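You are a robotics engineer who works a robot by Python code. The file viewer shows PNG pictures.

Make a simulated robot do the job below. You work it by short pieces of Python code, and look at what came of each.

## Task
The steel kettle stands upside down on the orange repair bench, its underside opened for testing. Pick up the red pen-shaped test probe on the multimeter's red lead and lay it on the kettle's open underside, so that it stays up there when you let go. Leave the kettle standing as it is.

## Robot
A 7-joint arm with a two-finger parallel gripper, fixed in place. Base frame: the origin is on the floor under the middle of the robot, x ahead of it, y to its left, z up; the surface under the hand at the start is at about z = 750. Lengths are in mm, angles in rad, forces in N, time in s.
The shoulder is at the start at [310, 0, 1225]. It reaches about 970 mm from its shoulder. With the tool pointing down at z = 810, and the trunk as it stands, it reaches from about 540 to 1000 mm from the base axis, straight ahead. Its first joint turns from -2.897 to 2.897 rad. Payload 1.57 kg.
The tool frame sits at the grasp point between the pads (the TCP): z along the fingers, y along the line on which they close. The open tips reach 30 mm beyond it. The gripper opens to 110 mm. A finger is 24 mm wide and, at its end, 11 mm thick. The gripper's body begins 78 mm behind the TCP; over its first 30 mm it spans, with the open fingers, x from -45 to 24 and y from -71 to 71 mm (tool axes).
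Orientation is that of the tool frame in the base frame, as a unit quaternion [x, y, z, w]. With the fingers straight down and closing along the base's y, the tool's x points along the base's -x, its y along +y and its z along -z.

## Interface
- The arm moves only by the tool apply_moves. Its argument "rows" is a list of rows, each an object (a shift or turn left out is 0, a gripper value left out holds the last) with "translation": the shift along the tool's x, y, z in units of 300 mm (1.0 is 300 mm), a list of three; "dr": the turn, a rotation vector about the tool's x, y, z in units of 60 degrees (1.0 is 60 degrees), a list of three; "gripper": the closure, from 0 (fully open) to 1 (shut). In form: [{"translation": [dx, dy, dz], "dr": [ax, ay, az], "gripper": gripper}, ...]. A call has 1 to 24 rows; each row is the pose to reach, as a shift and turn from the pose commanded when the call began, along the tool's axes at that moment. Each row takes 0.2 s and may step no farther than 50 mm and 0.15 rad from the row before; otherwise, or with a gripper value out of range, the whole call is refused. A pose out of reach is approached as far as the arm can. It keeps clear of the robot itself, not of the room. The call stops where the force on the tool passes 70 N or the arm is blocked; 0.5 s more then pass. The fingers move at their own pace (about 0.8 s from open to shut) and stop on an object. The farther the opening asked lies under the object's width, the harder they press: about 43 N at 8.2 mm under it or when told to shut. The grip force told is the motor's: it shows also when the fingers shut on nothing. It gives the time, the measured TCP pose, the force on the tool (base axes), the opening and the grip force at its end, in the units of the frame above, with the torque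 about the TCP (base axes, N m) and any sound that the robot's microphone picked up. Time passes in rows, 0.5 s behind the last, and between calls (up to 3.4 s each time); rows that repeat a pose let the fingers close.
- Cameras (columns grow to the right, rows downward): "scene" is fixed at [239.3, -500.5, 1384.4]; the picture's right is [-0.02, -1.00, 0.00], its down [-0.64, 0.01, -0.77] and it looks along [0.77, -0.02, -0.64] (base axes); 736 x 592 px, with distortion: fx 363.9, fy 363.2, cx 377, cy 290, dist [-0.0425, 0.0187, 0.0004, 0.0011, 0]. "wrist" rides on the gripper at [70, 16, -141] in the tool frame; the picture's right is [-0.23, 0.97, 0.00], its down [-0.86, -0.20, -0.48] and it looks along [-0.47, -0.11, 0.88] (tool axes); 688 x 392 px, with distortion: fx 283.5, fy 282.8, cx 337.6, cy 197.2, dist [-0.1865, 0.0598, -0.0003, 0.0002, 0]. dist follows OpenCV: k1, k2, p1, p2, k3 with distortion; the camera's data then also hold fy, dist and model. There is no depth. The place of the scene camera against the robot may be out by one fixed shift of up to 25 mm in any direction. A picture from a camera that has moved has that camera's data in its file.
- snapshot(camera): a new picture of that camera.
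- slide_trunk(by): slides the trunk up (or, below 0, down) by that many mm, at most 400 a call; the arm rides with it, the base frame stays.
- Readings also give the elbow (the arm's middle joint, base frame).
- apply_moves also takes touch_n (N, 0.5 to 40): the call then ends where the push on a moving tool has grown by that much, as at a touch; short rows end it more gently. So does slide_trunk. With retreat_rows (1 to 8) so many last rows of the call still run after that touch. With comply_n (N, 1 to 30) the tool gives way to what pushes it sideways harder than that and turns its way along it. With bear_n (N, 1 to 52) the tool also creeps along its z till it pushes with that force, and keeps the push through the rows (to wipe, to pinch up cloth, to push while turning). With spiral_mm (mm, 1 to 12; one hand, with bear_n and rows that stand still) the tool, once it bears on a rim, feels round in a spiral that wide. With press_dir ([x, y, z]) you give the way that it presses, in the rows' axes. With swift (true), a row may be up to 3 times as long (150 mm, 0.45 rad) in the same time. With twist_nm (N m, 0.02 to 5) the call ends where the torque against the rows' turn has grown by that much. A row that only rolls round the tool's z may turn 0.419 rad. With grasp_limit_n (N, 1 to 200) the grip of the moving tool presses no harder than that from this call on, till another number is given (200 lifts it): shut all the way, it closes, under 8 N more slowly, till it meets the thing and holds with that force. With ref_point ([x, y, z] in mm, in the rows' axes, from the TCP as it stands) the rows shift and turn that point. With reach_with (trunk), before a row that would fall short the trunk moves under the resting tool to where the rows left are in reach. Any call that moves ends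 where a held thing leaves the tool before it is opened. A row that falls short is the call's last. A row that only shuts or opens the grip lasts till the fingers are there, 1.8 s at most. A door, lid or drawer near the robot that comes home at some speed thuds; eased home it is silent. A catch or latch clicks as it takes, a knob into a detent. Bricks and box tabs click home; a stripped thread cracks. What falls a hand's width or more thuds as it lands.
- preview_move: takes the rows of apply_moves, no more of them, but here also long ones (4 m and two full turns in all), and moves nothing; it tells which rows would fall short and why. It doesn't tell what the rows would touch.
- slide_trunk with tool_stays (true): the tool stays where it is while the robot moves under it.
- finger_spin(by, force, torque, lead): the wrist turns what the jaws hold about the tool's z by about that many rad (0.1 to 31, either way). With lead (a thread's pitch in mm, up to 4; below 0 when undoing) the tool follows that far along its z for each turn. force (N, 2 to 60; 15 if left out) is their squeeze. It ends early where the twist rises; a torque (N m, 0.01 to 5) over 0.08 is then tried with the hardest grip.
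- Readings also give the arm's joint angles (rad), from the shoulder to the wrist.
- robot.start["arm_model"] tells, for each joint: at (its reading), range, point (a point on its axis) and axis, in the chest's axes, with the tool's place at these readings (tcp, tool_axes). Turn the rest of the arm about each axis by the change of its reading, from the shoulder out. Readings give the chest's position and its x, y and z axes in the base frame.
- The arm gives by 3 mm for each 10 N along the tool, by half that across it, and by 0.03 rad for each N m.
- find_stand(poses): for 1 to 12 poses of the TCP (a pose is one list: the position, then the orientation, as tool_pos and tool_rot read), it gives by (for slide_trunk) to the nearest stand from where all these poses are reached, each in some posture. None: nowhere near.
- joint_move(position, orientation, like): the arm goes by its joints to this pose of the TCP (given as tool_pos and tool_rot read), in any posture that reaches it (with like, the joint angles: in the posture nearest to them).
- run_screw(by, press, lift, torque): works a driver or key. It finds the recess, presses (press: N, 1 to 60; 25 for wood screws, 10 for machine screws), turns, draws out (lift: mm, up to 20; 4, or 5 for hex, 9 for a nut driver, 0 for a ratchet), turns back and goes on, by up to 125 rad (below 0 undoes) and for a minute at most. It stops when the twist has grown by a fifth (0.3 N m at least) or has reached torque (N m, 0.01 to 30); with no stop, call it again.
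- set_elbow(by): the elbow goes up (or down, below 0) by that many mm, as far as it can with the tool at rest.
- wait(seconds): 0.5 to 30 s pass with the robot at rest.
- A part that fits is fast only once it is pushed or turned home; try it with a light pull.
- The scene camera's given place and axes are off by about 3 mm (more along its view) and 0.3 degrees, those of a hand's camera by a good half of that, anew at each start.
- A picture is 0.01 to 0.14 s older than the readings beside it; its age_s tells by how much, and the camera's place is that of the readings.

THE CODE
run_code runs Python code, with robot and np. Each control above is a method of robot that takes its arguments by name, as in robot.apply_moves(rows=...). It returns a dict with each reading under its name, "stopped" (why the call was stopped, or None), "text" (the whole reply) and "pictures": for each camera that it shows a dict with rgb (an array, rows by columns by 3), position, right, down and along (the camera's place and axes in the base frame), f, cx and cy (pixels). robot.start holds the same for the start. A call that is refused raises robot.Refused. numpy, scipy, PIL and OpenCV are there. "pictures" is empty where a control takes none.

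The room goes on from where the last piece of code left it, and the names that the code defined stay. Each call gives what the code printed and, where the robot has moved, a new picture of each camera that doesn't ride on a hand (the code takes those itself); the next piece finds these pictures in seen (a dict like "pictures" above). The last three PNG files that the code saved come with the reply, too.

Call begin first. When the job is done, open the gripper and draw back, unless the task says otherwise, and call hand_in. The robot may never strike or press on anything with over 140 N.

Request:
begin()

```text
The code runs in /workdir/runs/start0.
time_s: 0.0
tool_pos: [660.7, -214.3, 1103.3]
tool_rot: [0.0, 1.0, 0.0, 0.001]
ft_force: [0.5, -0.2, -0.3]
torque: [0.0, -0.01, -0.01]
grip_width: 110.0
finger_force: 0.0
joint angles: [-0.332, 1.457, 1.127, 2.093, -1.696, -2.011, -1.763]
elbow: [679.8, 90.0, 1196.0]
trunk travel left (down, up): [-400.0, 210.0]
chest position: [310.7, 0.4, 1224.4]
chest axes: [[1.0, -0.0002, -0.0007], [0.0002, 1.0, -0.0001], [0.0007, 0.0001, 1.0]]
at 0 s; pictures: scene
```

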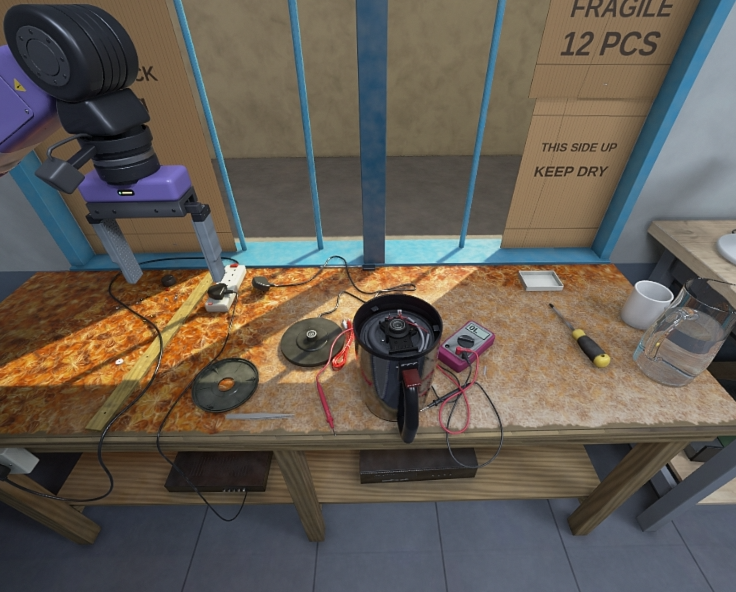

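```python
from PIL import Image
import cv2, json
print({k:(v if k!='pictures' else list(v)) for k,v in robot.start.items()})
s=robot.snapshot(camera='scene'); w=robot.snapshot(camera='wrist')
sc=s['pictures']['scene']; wr=w['pictures']['wrist']
print({k:v for k,v in sc.items() if k!='rgb'})
print({k:v for k,v in wr.items() if k!='rgb'})
def crop(p,box,k,name):
    im=Image.fromarray(p['rgb']).crop(box); im=im.resize((int(im.width*k),int(im.height*k)),Image.LANCZOS); im.save(name)
crop(sc,(270,260,530,480),4.5,'a.png')
crop(wr,(0,0,688,392),2,'b.png')
```

```text
{'stopped': None, 'text': 'time_s: 0.0\ntool_pos: [660.7, -214.3, 1103.3]\ntool_rot: [0.0, 1.0, 0.0, 0.001]\nft_force: [0.5, -0.2, -0.3]\ntorque: [0.0, -0.01, -0.01]\ngrip_width: 110.0\nfinger_force: 0.0\njoint angles: [-0.332, 1.457, 1.127, 2.093, -1.696, -2.011, -1.763]\nelbow: [679.8, 90.0, 1196.0]\ntrunk travel left (down, up): [-400.0, 210.0]\nchest position: [310.7, 0.4, 1224.4]\nchest axes: [[1.0, -0.0002, -0.0007], [0.0002, 1.0, -0.0001], [0.0007, 0.0001, 1.0]]', 'time_s': 0.0, 'tool_pos': [660.7, -214.3, 1103.3], 'tool_rot': [0.0, 1.0, 0.0, 0.001], 'ft_force': [0.5, -0.2, -0.3], 'torque': [0.0, -0.01, -0.01], 'grip_width': 110.0, 'finger_force': 0.0, 'joint angles': [-0.332, 1.457, 1.127, 2.093, -1.696, -2.011, -1.763], 'elbow': [679.8, 90.0, 1196.0], 'trunk travel left (down, up)': [-400.0, 210.0], 'chest position': [310.7, 0.4, 1224.4], 'chest axes': [[1.0, -0.0002, -0.0007], [0.0002, 1.0, -0.0001], [0.0007, 0.0001, 1.0]], 'pictures': ['scene', 'wrist'], 'arm_model': {'at': [-0.33214, 1.45752, 1.12836, 2.09265, -1.69733, -2.0101, -1.76296], 'range': [[-2.86234, 2.86234], [-1.46608, 2.16421], [-2.56563, 2.56563], [0.03491, 2.56563], [-2.86234, 2.86234], [-2.00713, 2.00713], [-3.00197, 3.00197]], 'point':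 [[-0.9, -0.1, 101.0], [-0.8, -0.1, 1.0], [106.7, 37.0, -11.9], [370.6, 91.7, -25.7], [389.2, -9.7, 24.7], [349.3, -214.2, 122.5], [349.4, -214.2, 52.5]], 'axis': [[0.0007, 0.0001, -1.0], [0.3261, -0.9453, 0.0001], [0.9393, 0.324, -0.1124], [0.0437, -0.438, -0.8979], [-0.1733, -0.8884, 0.425], [-0.9816, 0.1912, -0.0005], [0.0006, 0.0001, -1.0]], 'slides': [False, False, False, False, False, False, False], 'tcp': [349.5, -214.2, -120.5], 'tool_axes': [[-1.0, 0.0003, -0.0006], [0.0003, 1.0, 0.0001], [0.0006, 0.0001, -1.0]]}}
{'position': array([ 239.3, -500.5, 1384.4]), 'right': array([-0.0228, -0.9997,  0.    ]), 'down': array([-0.6361,  0.0145, -0.7715]), 'along': array([ 0.7713, -0.0176, -0.6363]), 'f': 363.9, 'cx': 377.0, 'cy': 290.0, 'fy': 363.2, 'dist': array([-0.0425,  0.0187,  0.0004,  0.0011,  0.    ]), 'model': 'radial', 'age_s': 0.091}
{'position': array([ 592.5, -197.2, 1244.5]), 'right': array([ 2.263e-01,  9.740e-01, -6.000e-04]), 'down': array([ 0.8556, -0.1985,  0.478 ]), 'along': array([ 0.4655, -0.1087, -0.8783]), 'f': 283.5, 'cx': 337.6, 'cy': 197.2, 'fy': 282.8, 'dist': array([-0.1865,  0.0598, -0.0003,  0.0002,  0.    ]), 'model': 'radial', 'age_s': 0.02}
at 0 s; pictures: a.png, b.png
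```

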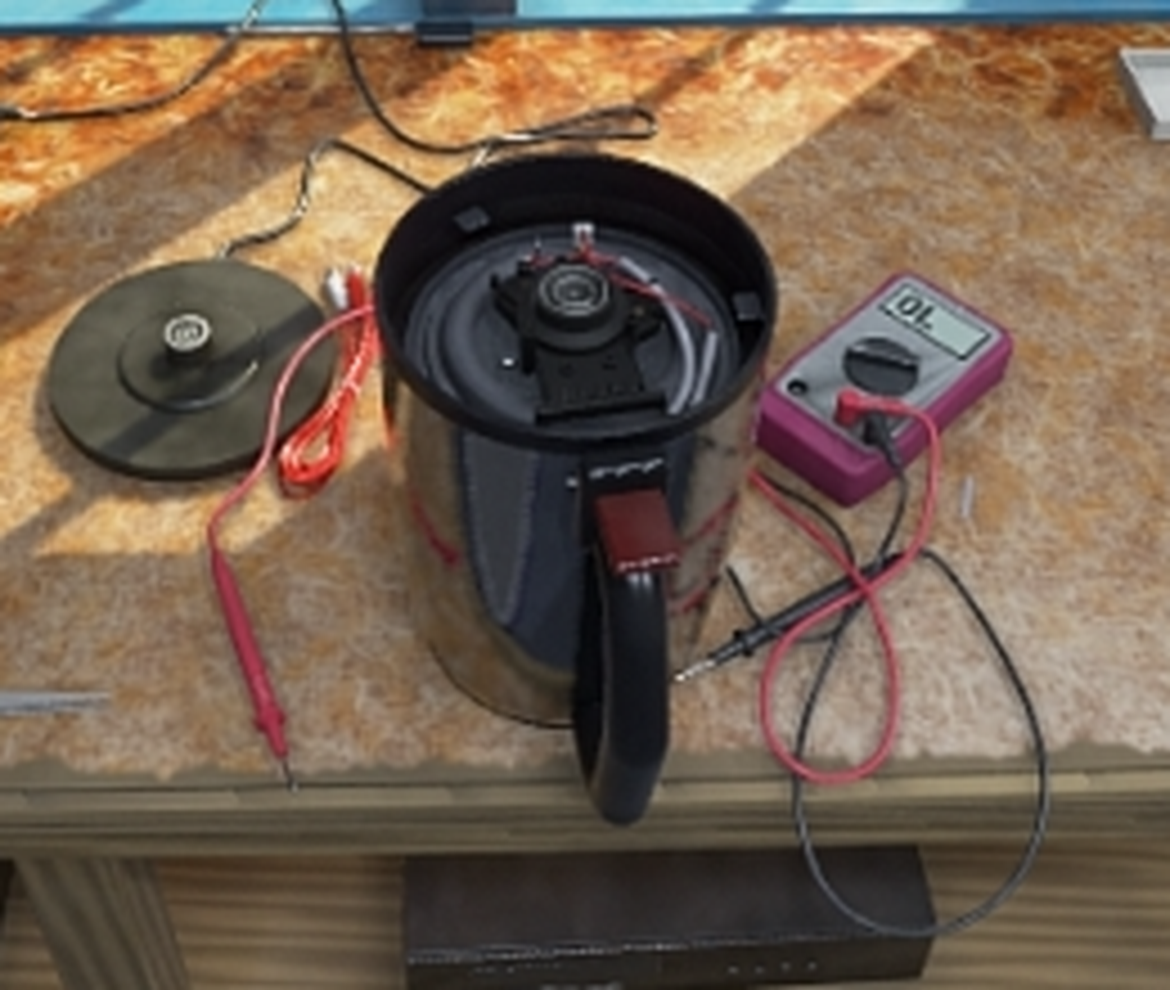

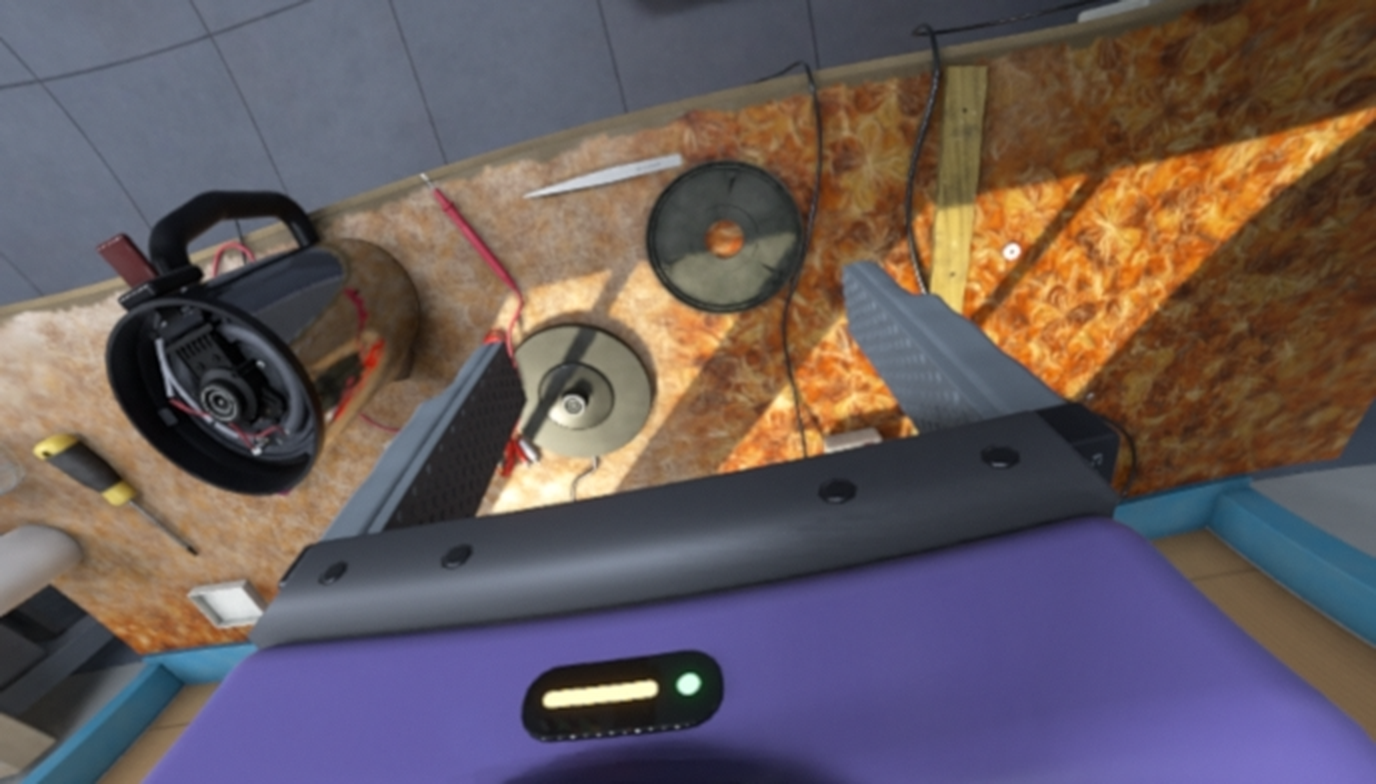

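```python
from scipy.spatial.transform import Rotation as R
from scipy.optimize import least_squares
np.set_printoptions(precision=1,suppress=True)
def K(p): return np.array([[p['f'],0,p['cx']],[0,p['fy'],p['cy']],[0,0,1.]])
def ray(p,u,v):
    x,y=cv2.undistortPointsIter(np.array([[[u,v]]],float),K(p),np.array(p['dist'],float),None,None,(3,100,1e-9))[0,0]
    d=np.array(p['right'])*x+np.array(p['down'])*y+np.array(p['along']); return np.array(p['position'],float),d/np.linalg.norm(d)
def onz(p,u,v,z):
    o,d=ray(p,u,v); return o+d*(z-o[2])/d[2]
def proj(p,P):
    P=np.atleast_2d(np.array(P,float))-p['position']
    M=np.array([p['right'],p['down'],p['along']]); Q=P@M.T
    return cv2.projectPoints(Q,np.zeros(3),np.zeros(3),K(p),np.array(p['dist'],float))[0][:,0]
def tri(*obs):
    A=np.zeros((3,3));b=np.zeros(3);rs=[]
    for p,u,v in obs:
        o,d=ray(p,u,v);M=np.eye(3)-np.outer(d,d);A+=M;b+=M@o;rs.append((o,M))
    X=np.linalg.solve(A,b); return X,[round(float(np.linalg.norm(M@(X-o))),1) for o,M in rs]
S=lambda x,y:(sc,270+(x+.5)/4.5-.5,260+(y+.5)/4.5-.5)
W=lambda x,y:(wr,(x+.5)/2-.5,(y+.5)/2-.5)
print('tip',tri(S(294,790),W(422,175)))
print('guard',tri(S(269,718),W(445,205)))
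print('back',tri(S(215,548),W(517,291)))
print('base conn',tri(S(186,331),W(574,404)))
print('kettle conn',tri(S(574,289),W(218,401)))
print('tweezer',tri(S(108,699),W(524,197)))
for z in (750,755):
  print(z,[onz(*S(*q),z) for q in [(294,790),(269,718),(215,548)]],[onz(*W(*q),z) for q in [(422,175),(445,205),(517,291)]])
rimS=[(376,290),(400,215),(480,165),(570,152),(680,172),(750,225),(776,295),(755,365),(690,420),(580,445),(480,425),(405,365)]
rimW=[(107,355),(120,320),(160,298),(220,305),(280,345),(315,395),(323,440),(305,480),(260,494),(200,478),(150,440),(118,395)]
def f(x):
    return [np.linalg.norm(onz(*S(*q),x[2])[:2]-x[:2])-x[3] for q in rimS]+[np.linalg.norm(onz(*W(*q),x[2])[:2]-x[:2])-x[3] for q in rimW]
r=least_squares(f,[650,-550,950,75]);print(r.x,r.fun)
```

```text
tip (array([ 593.1, -429. ,  737.8]), [0.0, 0.0])
guard (array([ 624.1, -416.4,  742.2]), [0.2, 0.2])
back (array([ 719.8, -382.3,  733.7]), [0.6, 0.6])
base conn (array([ 837.2, -357.8,  760.9]), [1.1, 1.1])
kettle conn (array([ 686.4, -545.8,  939.7]), [0.6, 0.6])
tweezer (array([ 636.7, -344.7,  739.1]), [0.1, 0.1])
750 [array([ 586.4, -430.3,  750. ]), array([ 619.6, -417.5,  750. ]), array([ 708.3, -385.6,  750. ])] [array([ 593.1, -423.4,  750. ]), array([ 623.4, -412.8,  750. ]), array([ 715.3, -376. ,  750. ])]
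755 [array([ 583.7, -430.9,  755. ]), array([ 616.6, -418.2,  755. ]), array([ 704.6, -386.5,  755. ])] [array([ 593.1, -421.1,  755. ]), array([ 623.1, -410.6,  755. ]), array([ 714. , -374.2,  755. ])]
[ 688.6 -546.2  940.8   78.8] [-2.2 -0.  -0.5 -1.3  0.6 -0.7 -2.3 -1.8  0.1  1.9  1.7 -1.5  1.  -0.1
 -0.5 -0.6  0.1  1.5  0.8  0.5  0.2  1.6  0.9  0.5]
at 0 s; pictures: none, as the robot has not moved
```

```python
st={'pos':np.array([660.7,-214.3,1103.3]),'rot':R.from_quat([0,1,0,0.001]),'last':robot.start}
def brief(r):
    print({k:r.get(k) for k in ('stopped','time_s','tool_pos','tool_rot','ft_force','torque','grip_width','finger_force','elbow','joint angles')})
    ex=[l for l in r['text'].split('\n') if not any(l.startswith(k) for k in ('time_s','tool_pos','tool_rot','ft_force','torque','grip_width','finger_force','elbow','joint angles','trunk travel','chest'))]
    if ex: print(ex)
def Rdown(yaw,tilt=0):
    return R.from_euler('z',yaw,degrees=True)*R.from_quat([0,1,0,0])*R.from_euler('y',tilt,degrees=True)
def mkrows(pos,rot,step=30,astep=0.1,grip=None,hold=0):
    p0,r0=st['pos'],st['rot']
    d=r0.inv().apply(np.array(pos,float)-p0); rv=(r0.inv()*rot).as_rotvec()
    n=int(max(1,np.ceil(np.linalg.norm(d)/step),np.ceil(np.linalg.norm(rv)/astep)))
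    rows=[]
    for i in list(range(1,n+1))+[n]*hold:
        q={'translation':list(d*i/n/300),'dr':list(rv*i/n/(np.pi/3))}
        if grip is not None:q['gripper']=grip
        rows.append(q)
    return rows
def go(pos,rot=None,step=30,astep=0.1,grip=None,hold=0,quiet=False,**kw):
    rot=st['rot'] if rot is None else rot
    rows=mkrows(pos,rot,step,astep,grip,hold)
    assert len(rows)<=24,len(rows)
    r=robot.apply_moves(rows=rows,**kw)
    st['last']=r
    if r['stopped'] is None and np.linalg.norm(np.array(r['tool_pos'])-pos)<6:
        st['pos']=np.array(pos,float);st['rot']=rot
    else:
        st['pos']=np.array(r['tool_pos']);st['rot']=R.from_quat(r['tool_rot']);print('!! resync')
    if not quiet: brief(r)
    return r
def wsnap(name=None,k=2):
    p=robot.snapshot(camera='wrist')['pictures']['wrist']
    if name: crop(p,(0,0,688,392),k,name)
    return p
print(robot.preview_move(rows=mkrows([700,-400,1080],Rdown(0)))['text'])
print(robot.preview_move(rows=mkrows([740,-540,1080],Rdown(0)))['text'])
r=go([700,-400,1080],Rdown(0))
w1=wsnap('a.png')
```

```text
every row is in reach
every row is in reach
{'stopped': None, 'time_s': 1.9, 'tool_pos': [701.3, -401.8, 1078.0], 'tool_rot': [0.0, 1.0, 0.002, -0.002], 'ft_force': [-0.7, -0.5, -0.9], 'torque': [-0.02, 0.02, 0.03], 'grip_width': 110.0, 'finger_force': 0.0, 'elbow': [690.4, -70.3, 1240.9], 'joint angles': [0.093, 1.518, 1.314, 1.566, -1.518, -1.831, -1.644]}
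["joints allow a turn about the tool's z of: [4.538, -1.396]"]
at 2 s; pictures: scene, a.png
```

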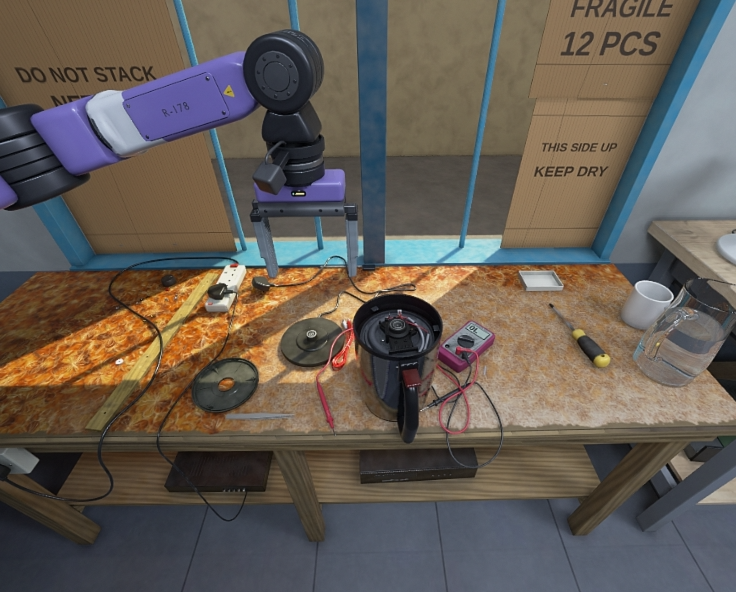

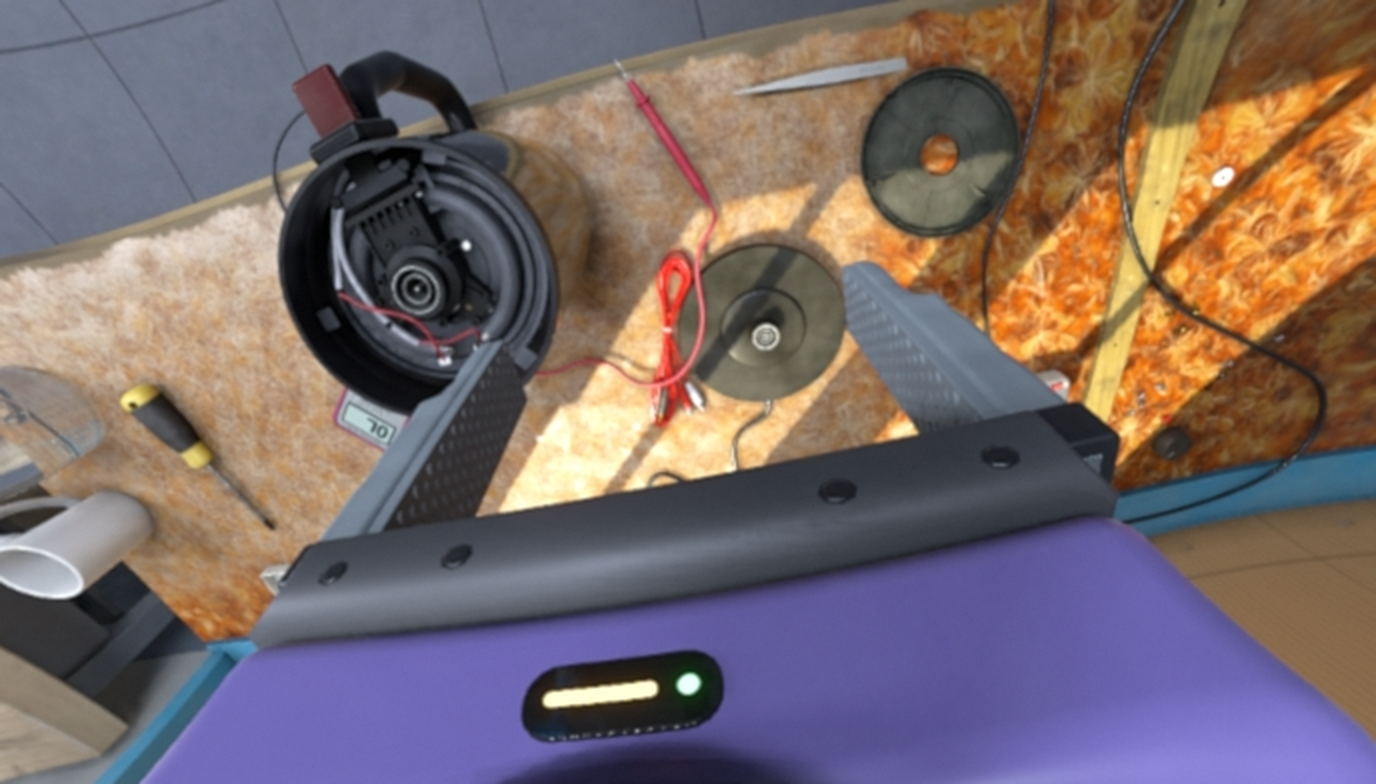

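```python
robot.wait(seconds=0.5); w1=wsnap()
r=go([720,-530,1060],Rdown(0),hold=2)
w2=wsnap('a.png')
print(robot.preview_move(rows=mkrows([860,-540,1080],Rdown(0,15)))['text'])
print(Rdown(0,15).as_matrix())
```

```text
{'stopped': None, 'time_s': 4.3, 'tool_pos': [720.7, -530.2, 1058.0], 'tool_rot': [0.0, 1.0, 0.001, 0.0], 'ft_force': [0.3, 0.2, 0.2], 'torque': [-0.01, 0.04, -0.03], 'grip_width': 110.0, 'finger_force': 0.0, 'elbow': [635.2, -201.4, 1246.5], 'joint angles': [0.464, 1.539, 1.328, 0.981, -1.408, -1.754, -1.426]}
['mean force: [0.16, -0.13, -0.05]', "joints allow a turn about the tool's z of: [4.363, -1.571]"]
would fall short: row 2, 3, 4, 5 (row 2: the arm is stretched; short by 3.0 mm and 0.0 rad; no clear posture reaches the last pose from here; with reach_with the robot looks for a place from which the rows are in reach)
[[-1.   0.  -0.3]
 [ 0.   1.   0. ]
 [ 0.3  0.  -1. ]]
at 4 s; pictures: scene, a.png
```

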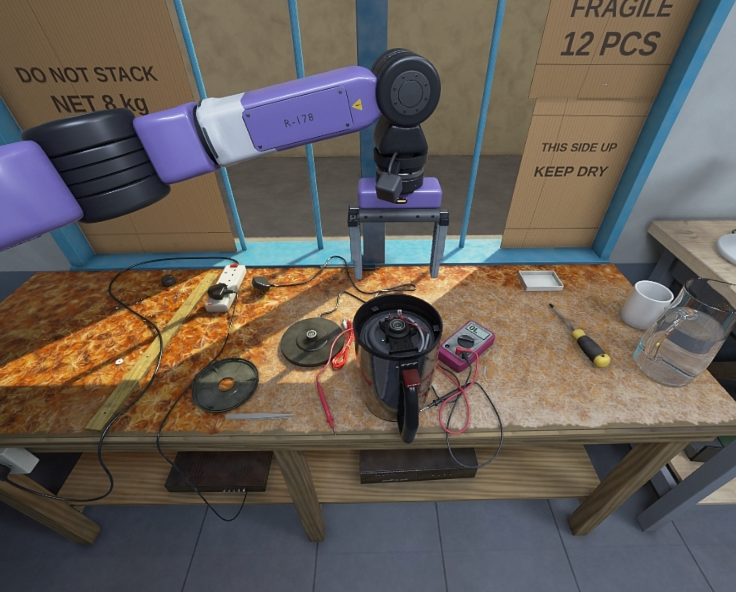

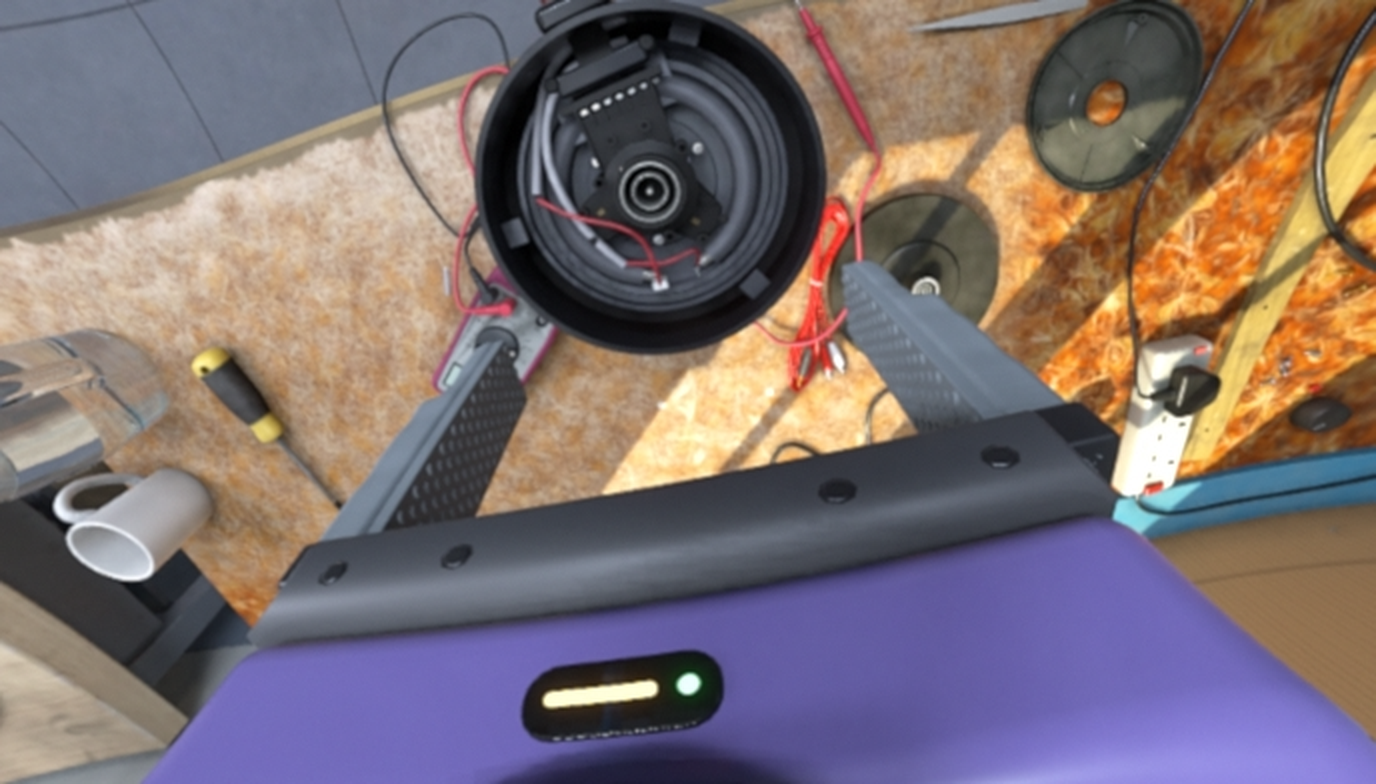

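```python
def P2(p,x,y,k=2,box=(0,0)): return (p,box[0]+(x+.5)/k-.5,box[1]+(y+.5)/k-.5)
print('conn',tri(P2(wr,218,401),P2(w1,417,288),P2(w2,649,190)))
print('base conn',tri(P2(wr,574,404),P2(w1,765,336),P2(w2,926,289)))
print('guard',tri(P2(wr,445,205),P2(w1,641,98),P2(w2,815,35)))
print('back',tri(P2(wr,517,291),P2(w1,709,203),P2(w2,874,150)))
print('tip',tri(P2(wr,422,175),P2(w1,616,61)))
print('white term',tri(P2(w1,445,356),P2(w2,659,283)))
print('screw',tri(P2(w1,466,245),P2(w2,697,148)))
print('tab L',tri(P2(w1,329,319),P2(w2,516,233)))
print('tab R',tri(P2(w1,526,357),P2(w2,754,284)))
print('red wire end',tri(P2(w1,339,293),P2(w2,538,201)))
rim1=[(279,255),(295,190),(340,150),(410,137),(480,160),(530,215),(557,290),(545,360),(400,412),(340,380),(295,320)]
rim2=[(475,180),(490,100),(540,35),(720,12),(790,70),(826,170),(810,250),(750,322),(660,353),(570,335),(500,265)]
def f(x):
    return [np.linalg.norm(onz(*P2(p,*q),x[2])[:2]-x[:2])-x[3] for p,L in ((wr,rimW),(w1,rim1),(w2,rim2)) for q in L]
r=least_squares(f,[650,-550,950,75]);print(r.x,r.fun)
crop(w2,(225,0,425,190),5,'a.png');crop(w1,(130,50,290,215),6,'b.png')
```

```text
conn (array([ 682.6, -531.5,  952.1]), [0.5, 0.8, 0.4])
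base conn (array([ 825.1, -350.8,  781.3]), [0.9, 1.0, 1.1])
guard (array([ 623.5, -407.7,  761. ]), [0.9, 2.1, 2.9])
back (array([ 713.4, -374.3,  755.2]), [0.6, 1.6, 1.0])
tip (array([ 592.2, -418.8,  760.6]), [0.9, 0.9])
white term (array([ 727.1, -539.2,  937.8]), [0.6, 0.6])
screw (array([ 672.3, -508. ,  925.8]), [0.1, 0.1])
tab L (array([ 687.7, -597.4,  939.1]), [0.2, 0.2])
tab R (array([ 739.6, -494.9,  934.2]), [0.1, 0.1])
red wire end (array([ 675.7, -582.2,  941.2]), [0.7, 0.7])
[ 683.7 -532.   953.6   75.4] [ 0.2 -0.9 -1.2 -0.9  0.3  2.1  1.7  1.5  1.   1.8  0.7 -0.1  0.5  1.3
  0.6  0.5  1.  -1.2 -1.  -0.1 -0.5  0.2 -0.3 -0.9 -0.1  0.3  0.5 -0.4
 -0.7 -1.3 -1.6 -1.3 -0.3 -1.4]
at 4 s; pictures: a.png, b.png
```

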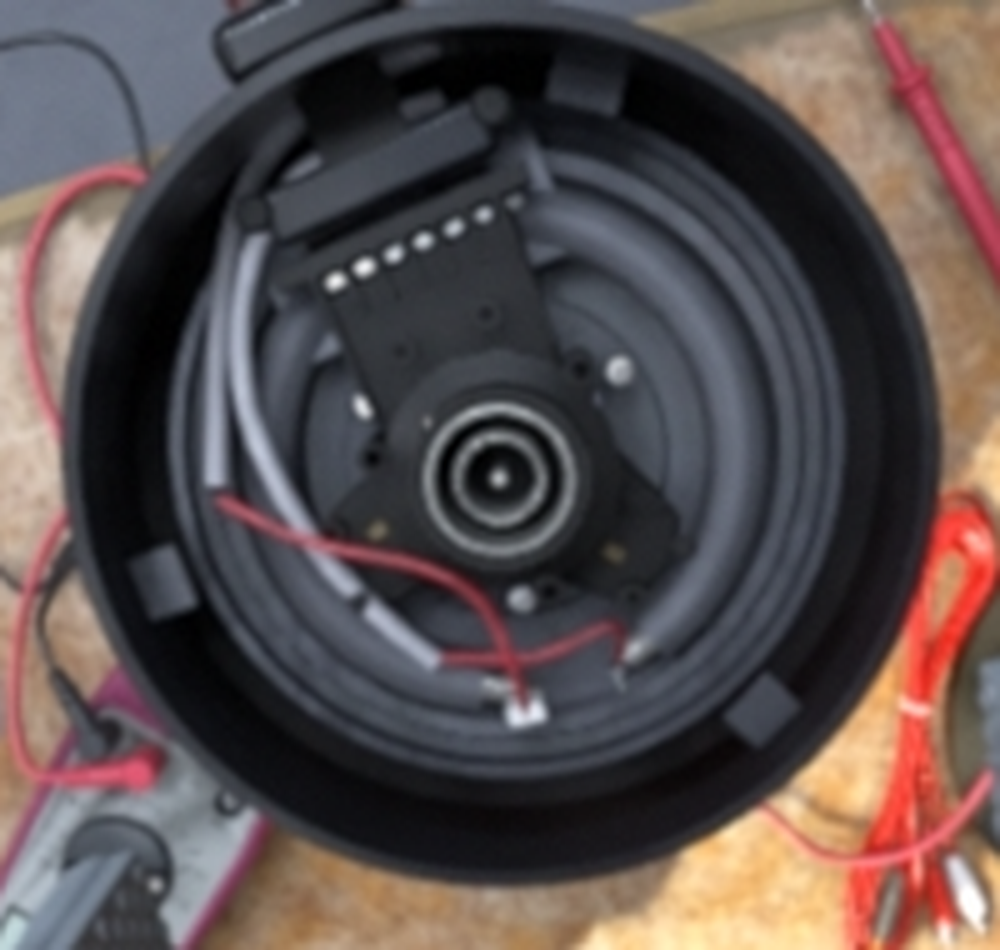

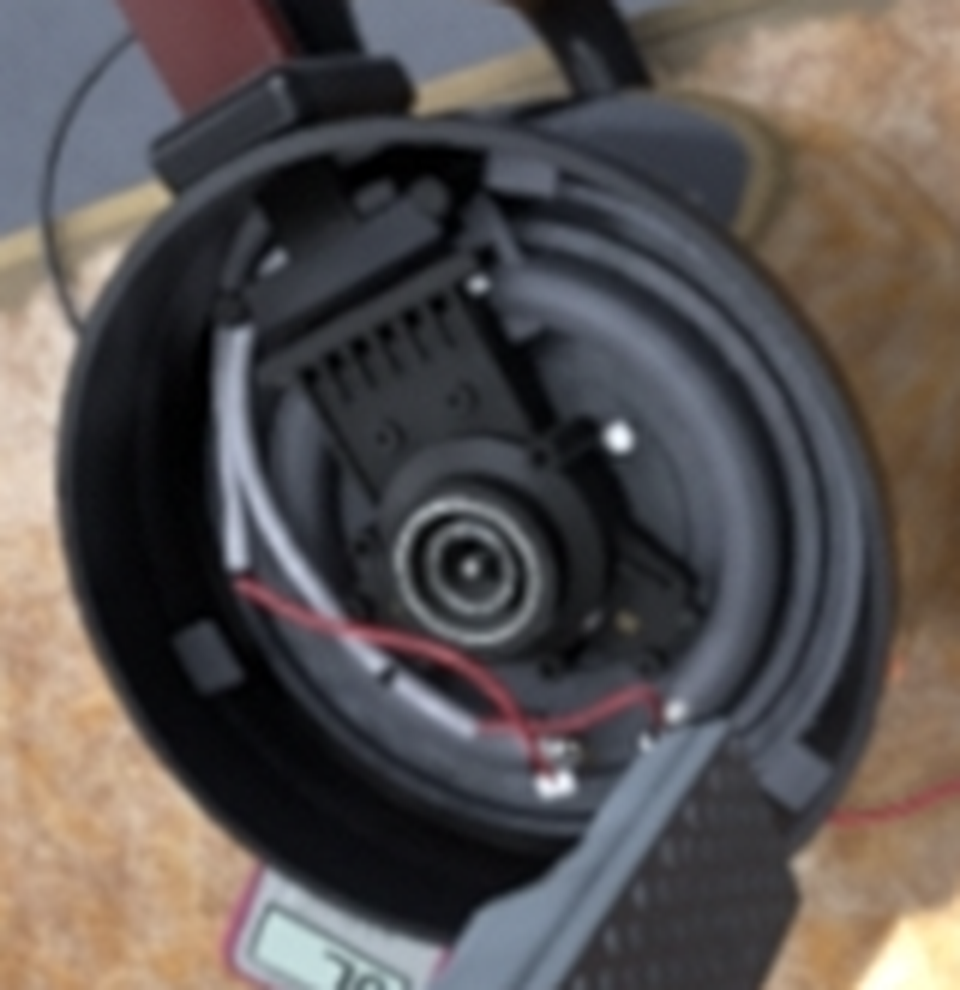

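```python
r=go([680,-370,1060],Rdown(0),hold=3,grip=0.75)
w3=wsnap('a.png')
s3=robot.snapshot(camera='scene')['pictures']['scene']
crop(s3,(200,100,400,310),5,'b.png')
```

```text
{'stopped': None, 'time_s': 7.0, 'tool_pos': [679.6, -370.1, 1059.3], 'tool_rot': [0.0, 1.0, 0.0, -0.003], 'ft_force': [-0.5, 0.9, -0.2], 'torque': [0.0, 0.01, -0.02], 'grip_width': 28.0, 'finger_force': 0.0, 'elbow': [686.2, -43.9, 1199.7], 'joint angles': [0.028, 1.407, 1.26, 1.728, -1.456, -1.901, -1.709]}
['mean force: [-0.11, 0.26, -0.02]', "joints allow a turn about the tool's z of: [4.712, -1.222]"]
at 7 s; pictures: scene, a.png, b.png
```

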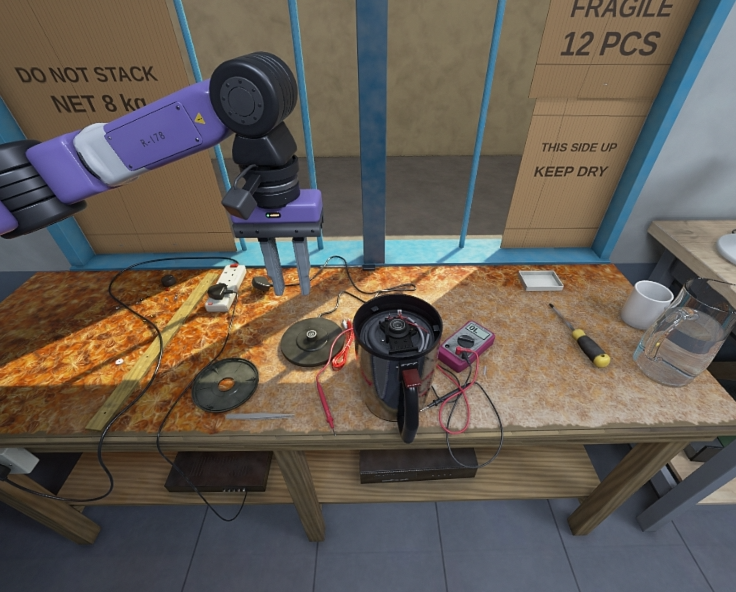

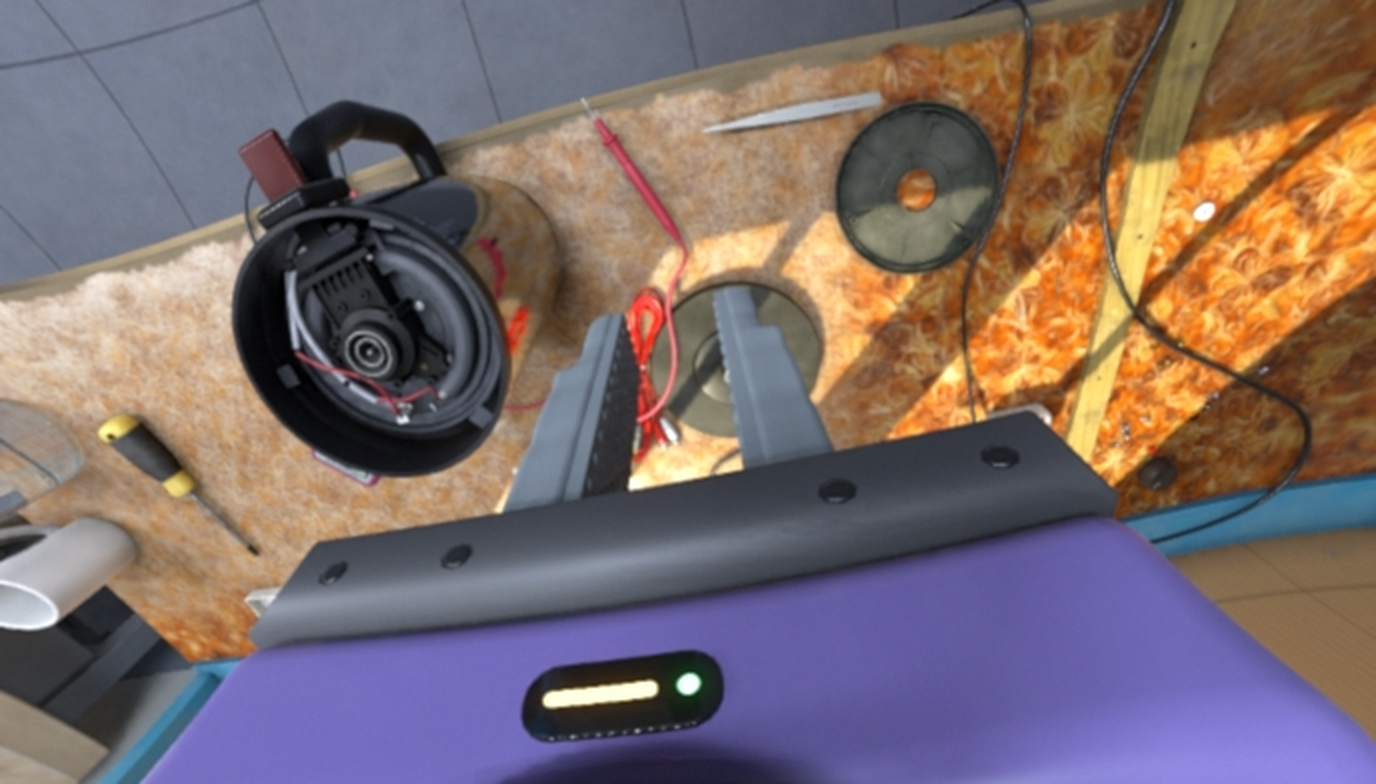

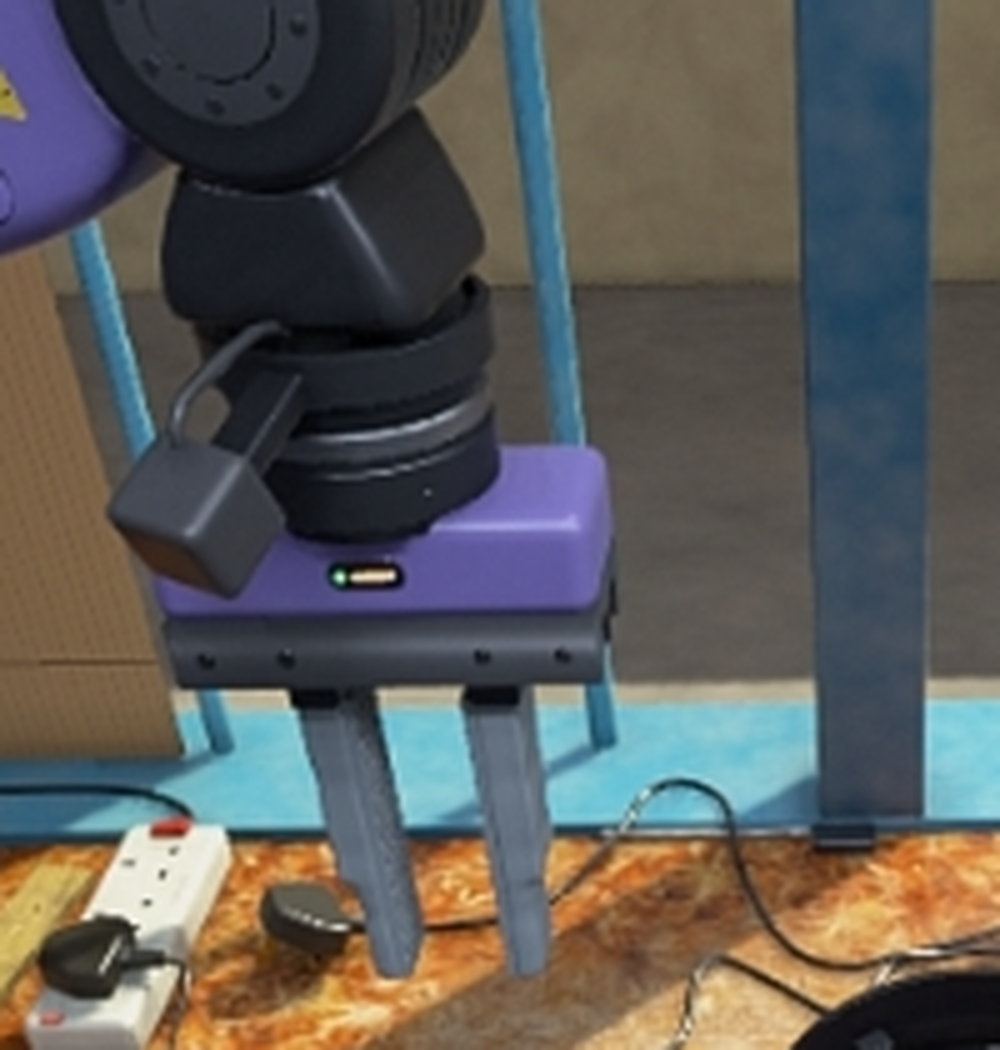

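```python
obs={'conn':([P2(wr,218,401),P2(w1,417,288),P2(w2,649,190),P2(w3,368,351)],S(574,289)),
'bconn':([P2(wr,574,404),P2(w1,765,336),P2(w2,926,289)],S(186,331)),
'guard':([P2(wr,445,205),P2(w1,641,98),P2(w2,815,35),P2(w3,609,140)],S(269,718)),
'back':([P2(wr,517,291),P2(w1,709,203),P2(w2,874,150),P2(w3,682,244)],S(215,548)),
'tip':([P2(wr,422,175),P2(w1,616,61),P2(w3,584,98)],S(294,790)),
'tw':([P2(wr,524,197),P2(w1,735,93),P2(w2,912,29),P2(w3,703,131)],S(108,699)),
'term':([P2(w1,445,356),P2(w2,659,283),P2(w3,402,412)],S(583,232)),
'tabL':([P2(w1,329,319),P2(w2,516,233),P2(w3,288,376)],S(747,303)),
'tabR':([P2(w1,526,357),P2(w2,754,284),P2(w3,481,416)],S(471,217))}
X={k:tri(*v[0]) for k,v in obs.items()}
for k in X:print(k,X[k])
def f(s):
    p=dict(sc);p['position']=sc['position']+s
    return np.concatenate([proj(p,X[k][0])[0]-obs[k][1][1:] for k in X])
r=least_squares(f,[0,0,0.]);print(r.x,r.fun);shift=r.x
def fix(p): p=dict(p);p['position']=np.array([239.3,-500.5,1384.4])+shift;return p
def onx(p,u,v,x):
    o,d=ray(p,u,v); return o+d*(x-o[0])/d[0]
s3f=fix(s3)
for q in [(162,620),(603,612),(178,688),(600,682),(157,580),(575,520)]:
    print(q,onx(*P2(s3f,*q,5,(200,100)),679.6-24)-[679.6,-370.1,1059.3])
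for q in [(395,977),(527,977)]:
    print(q,onx(*P2(s3f,*q,5,(200,100)),679.6-8)-[679.6,-370.1,1059.3])
# kettle profile overlay
from PIL import ImageDraw
def overlay(p,box,k,curves,name):
    im=Image.fromarray(p['rgb']).crop(box); im=im.resize((int(im.width*k),int(im.height*k)),Image.LANCZOS); d=ImageDraw.Draw(im)
    for c,col in curves:
        uv=(proj(p,c)+.5-box[:2])*k
        if len(uv)==1: d.ellipse([uv[0,0]-3,uv[0,1]-3,uv[0,0]+3,uv[0,1]+3],outline=col)
        else: d.line([tuple(x) for x in uv],fill=col,width=1)
    im.save(name)
def circ(c,r,z): t=np.linspace(0,2*np.pi,73);return np.c_[c[0]+r*np.cos(t),c[1]+r*np.sin(t),z+0*t]
KC=np.array([683,-531.7])
cv=[(circ(KC,75.5,953),'lime'),(circ(KC,75,860),'cyan'),(circ(KC,68,755),'yellow')]
overlay(s3f,(270,260,530,480),4.5,cv,'a.png');overlay(wr,(30,70,290,270),4.5,cv,'b.png')
```

```text
conn (array([ 682.6, -531.5,  951.7]), [0.8, 0.6, 0.5, 0.6])
bconn (array([ 825.1, -350.8,  781.3]), [0.9, 1.0, 1.1])
guard (array([ 623.6, -407.5,  760.9]), [1.0, 2.1, 2.8, 0.6])
back (array([ 713.7, -373.9,  755.2]), [0.4, 1.9, 0.8, 1.3])
tip (array([ 591.7, -417.6,  762.6]), [1.4, 1.2, 1.6])
tw (array([ 634.2, -338.4,  761.4]), [0.6, 0.5, 0.4, 0.5])
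term (array([ 726.9, -539.5,  936.8]), [0.2, 1.2, 1.0])
tabL (array([ 687.9, -597.9,  937.9]), [0.4, 0.3, 0.3])
tabR (array([ 739.3, -494.9,  935.3]), [0.4, 0.1, 0.3])
[13.6 12.6 -5.2] [ 0.2 -0.3 -0.5  0.8  0.3 -0.  -0.5  0.2 -1.1 -0.7 -0.  -0.5  0.7  0.7
  0.2 -0.4  0.5  0.4]
(162, 620) [-24.   53.4  98.4]
(603, 612) [-24.  -56.4  98.6]
(178, 688) [-24.   54.2  78.7]
(600, 682) [-24.  -53.7  78.5]
(157, 580) [-24.   51.9 109.4]
(575, 520) [-24.  -52.1 123.6]
(395, 977) [ -8.   20.5 -32.5]
(527, 977) [ -8.  -19.1 -33.2]
at 7 s; pictures: a.png, b.png
```

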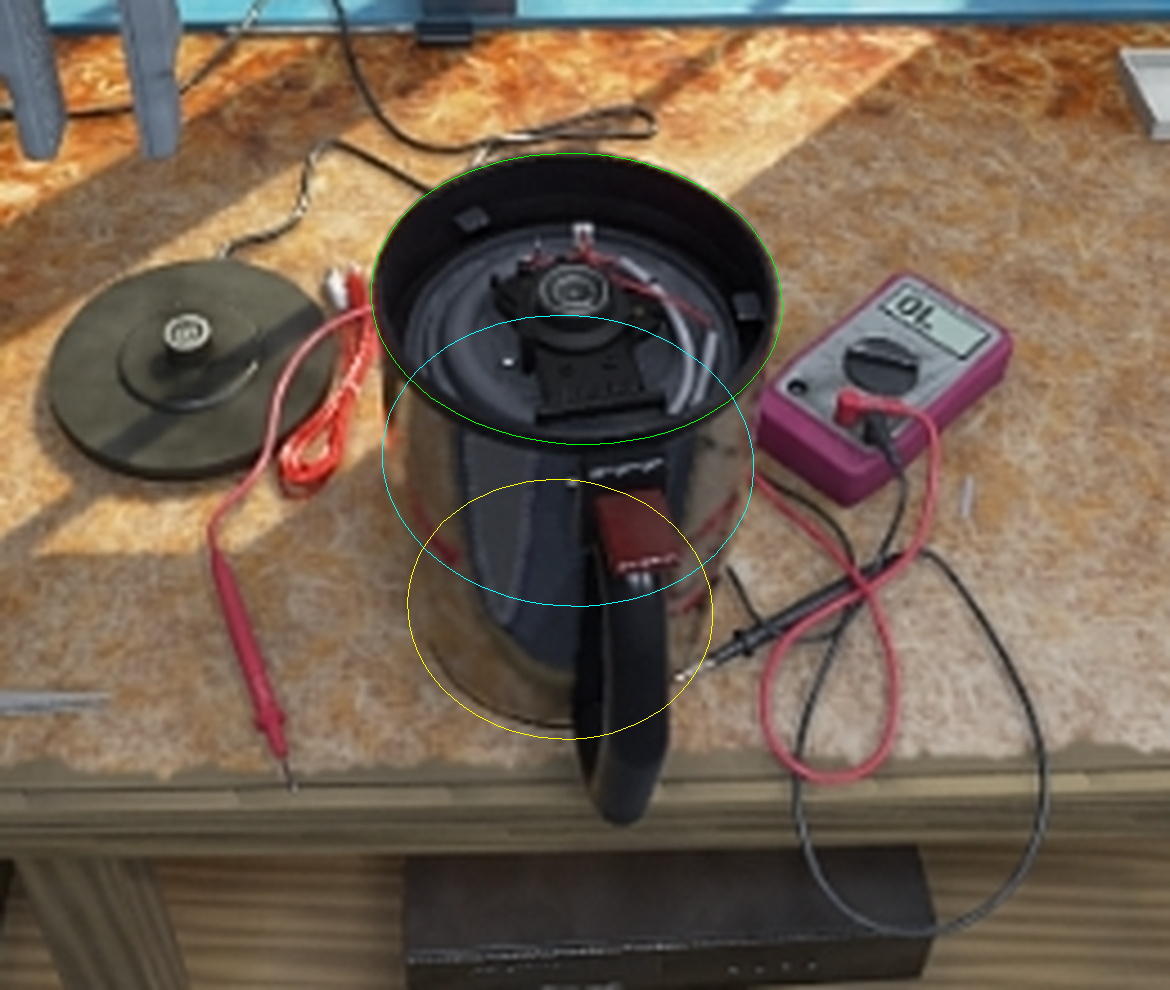

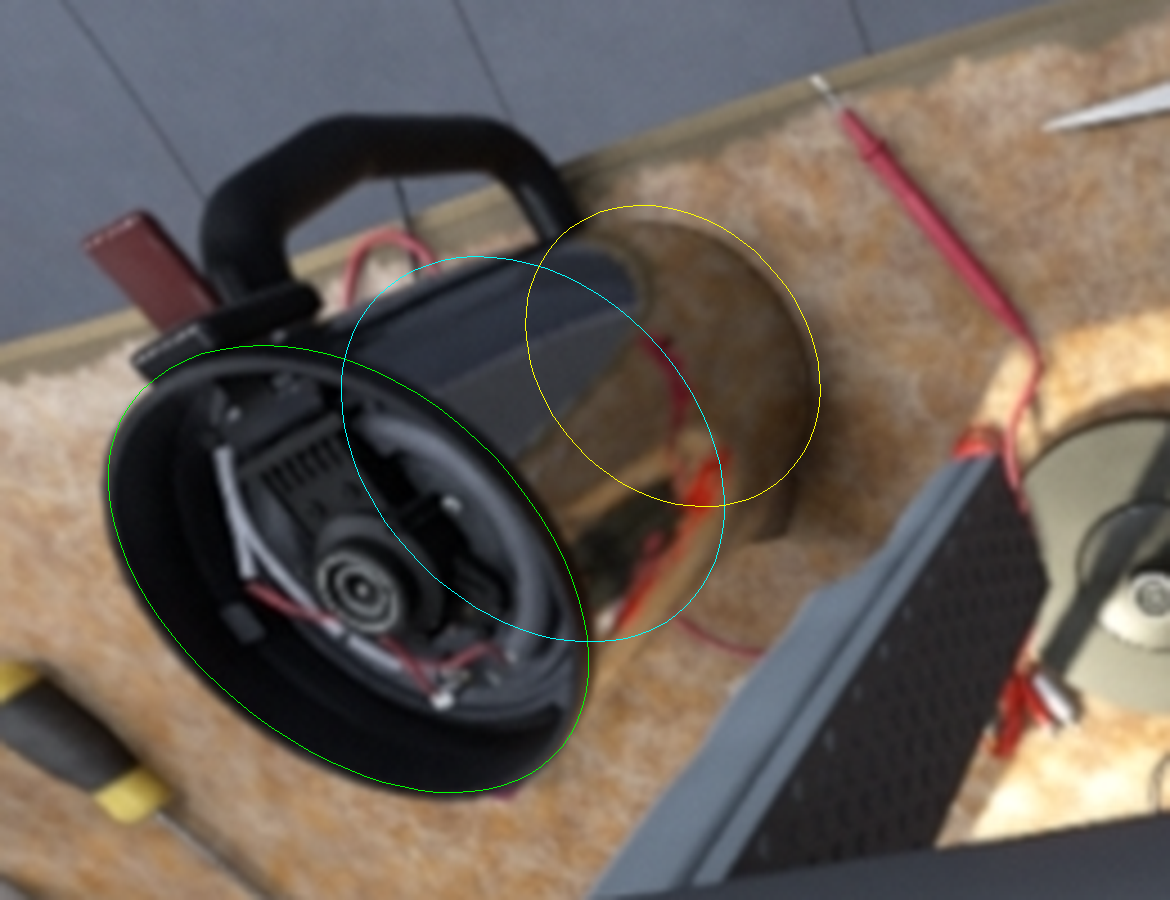

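```python
tp=[800,-420,1040];tr=Rdown(-110)
print(robot.preview_move(rows=mkrows(tp,tr,astep=0.13))['text'])
```

```text
every row is in reach
at 7 s; pictures: scene
```

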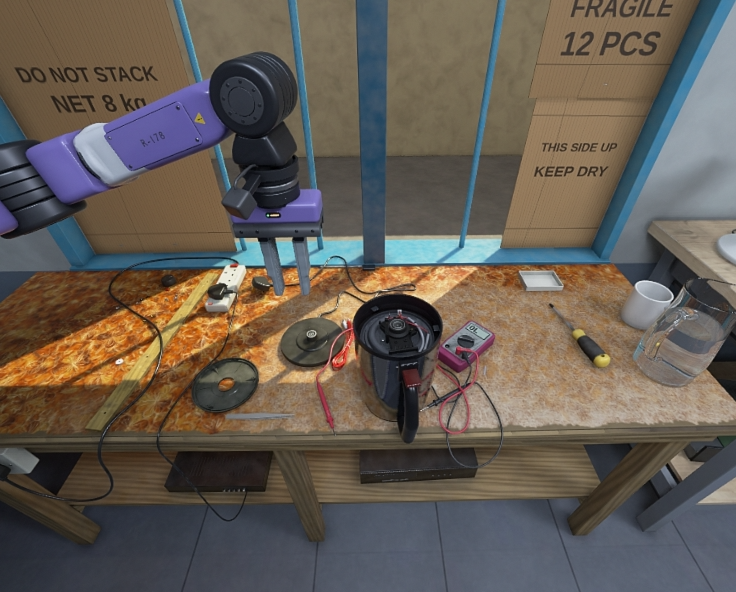

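```python
r=go(tp,tr,astep=0.13,hold=3,grip=0)
w4=wsnap('a.png')
```

```text
{'stopped': None, 'time_s': 11.1, 'tool_pos': [799.2, -419.4, 1040.4], 'tool_rot': [0.819, 0.573, -0.001, -0.001], 'ft_force': [-1.0, 0.3, 0.4], 'torque': [0.02, -0.03, -0.03], 'grip_width': 109.9, 'finger_force': 0.1, 'elbow': [681.5, -101.8, 1243.5], 'joint angles': [0.178, 1.524, 1.398, 1.155, -1.461, -1.71, 0.599]}
['mean force: [0.21, -0.04, 0.09]', "joints allow a turn about the tool's z of: [2.269, -3.665]"]
at 11 s; pictures: scene, a.png
```

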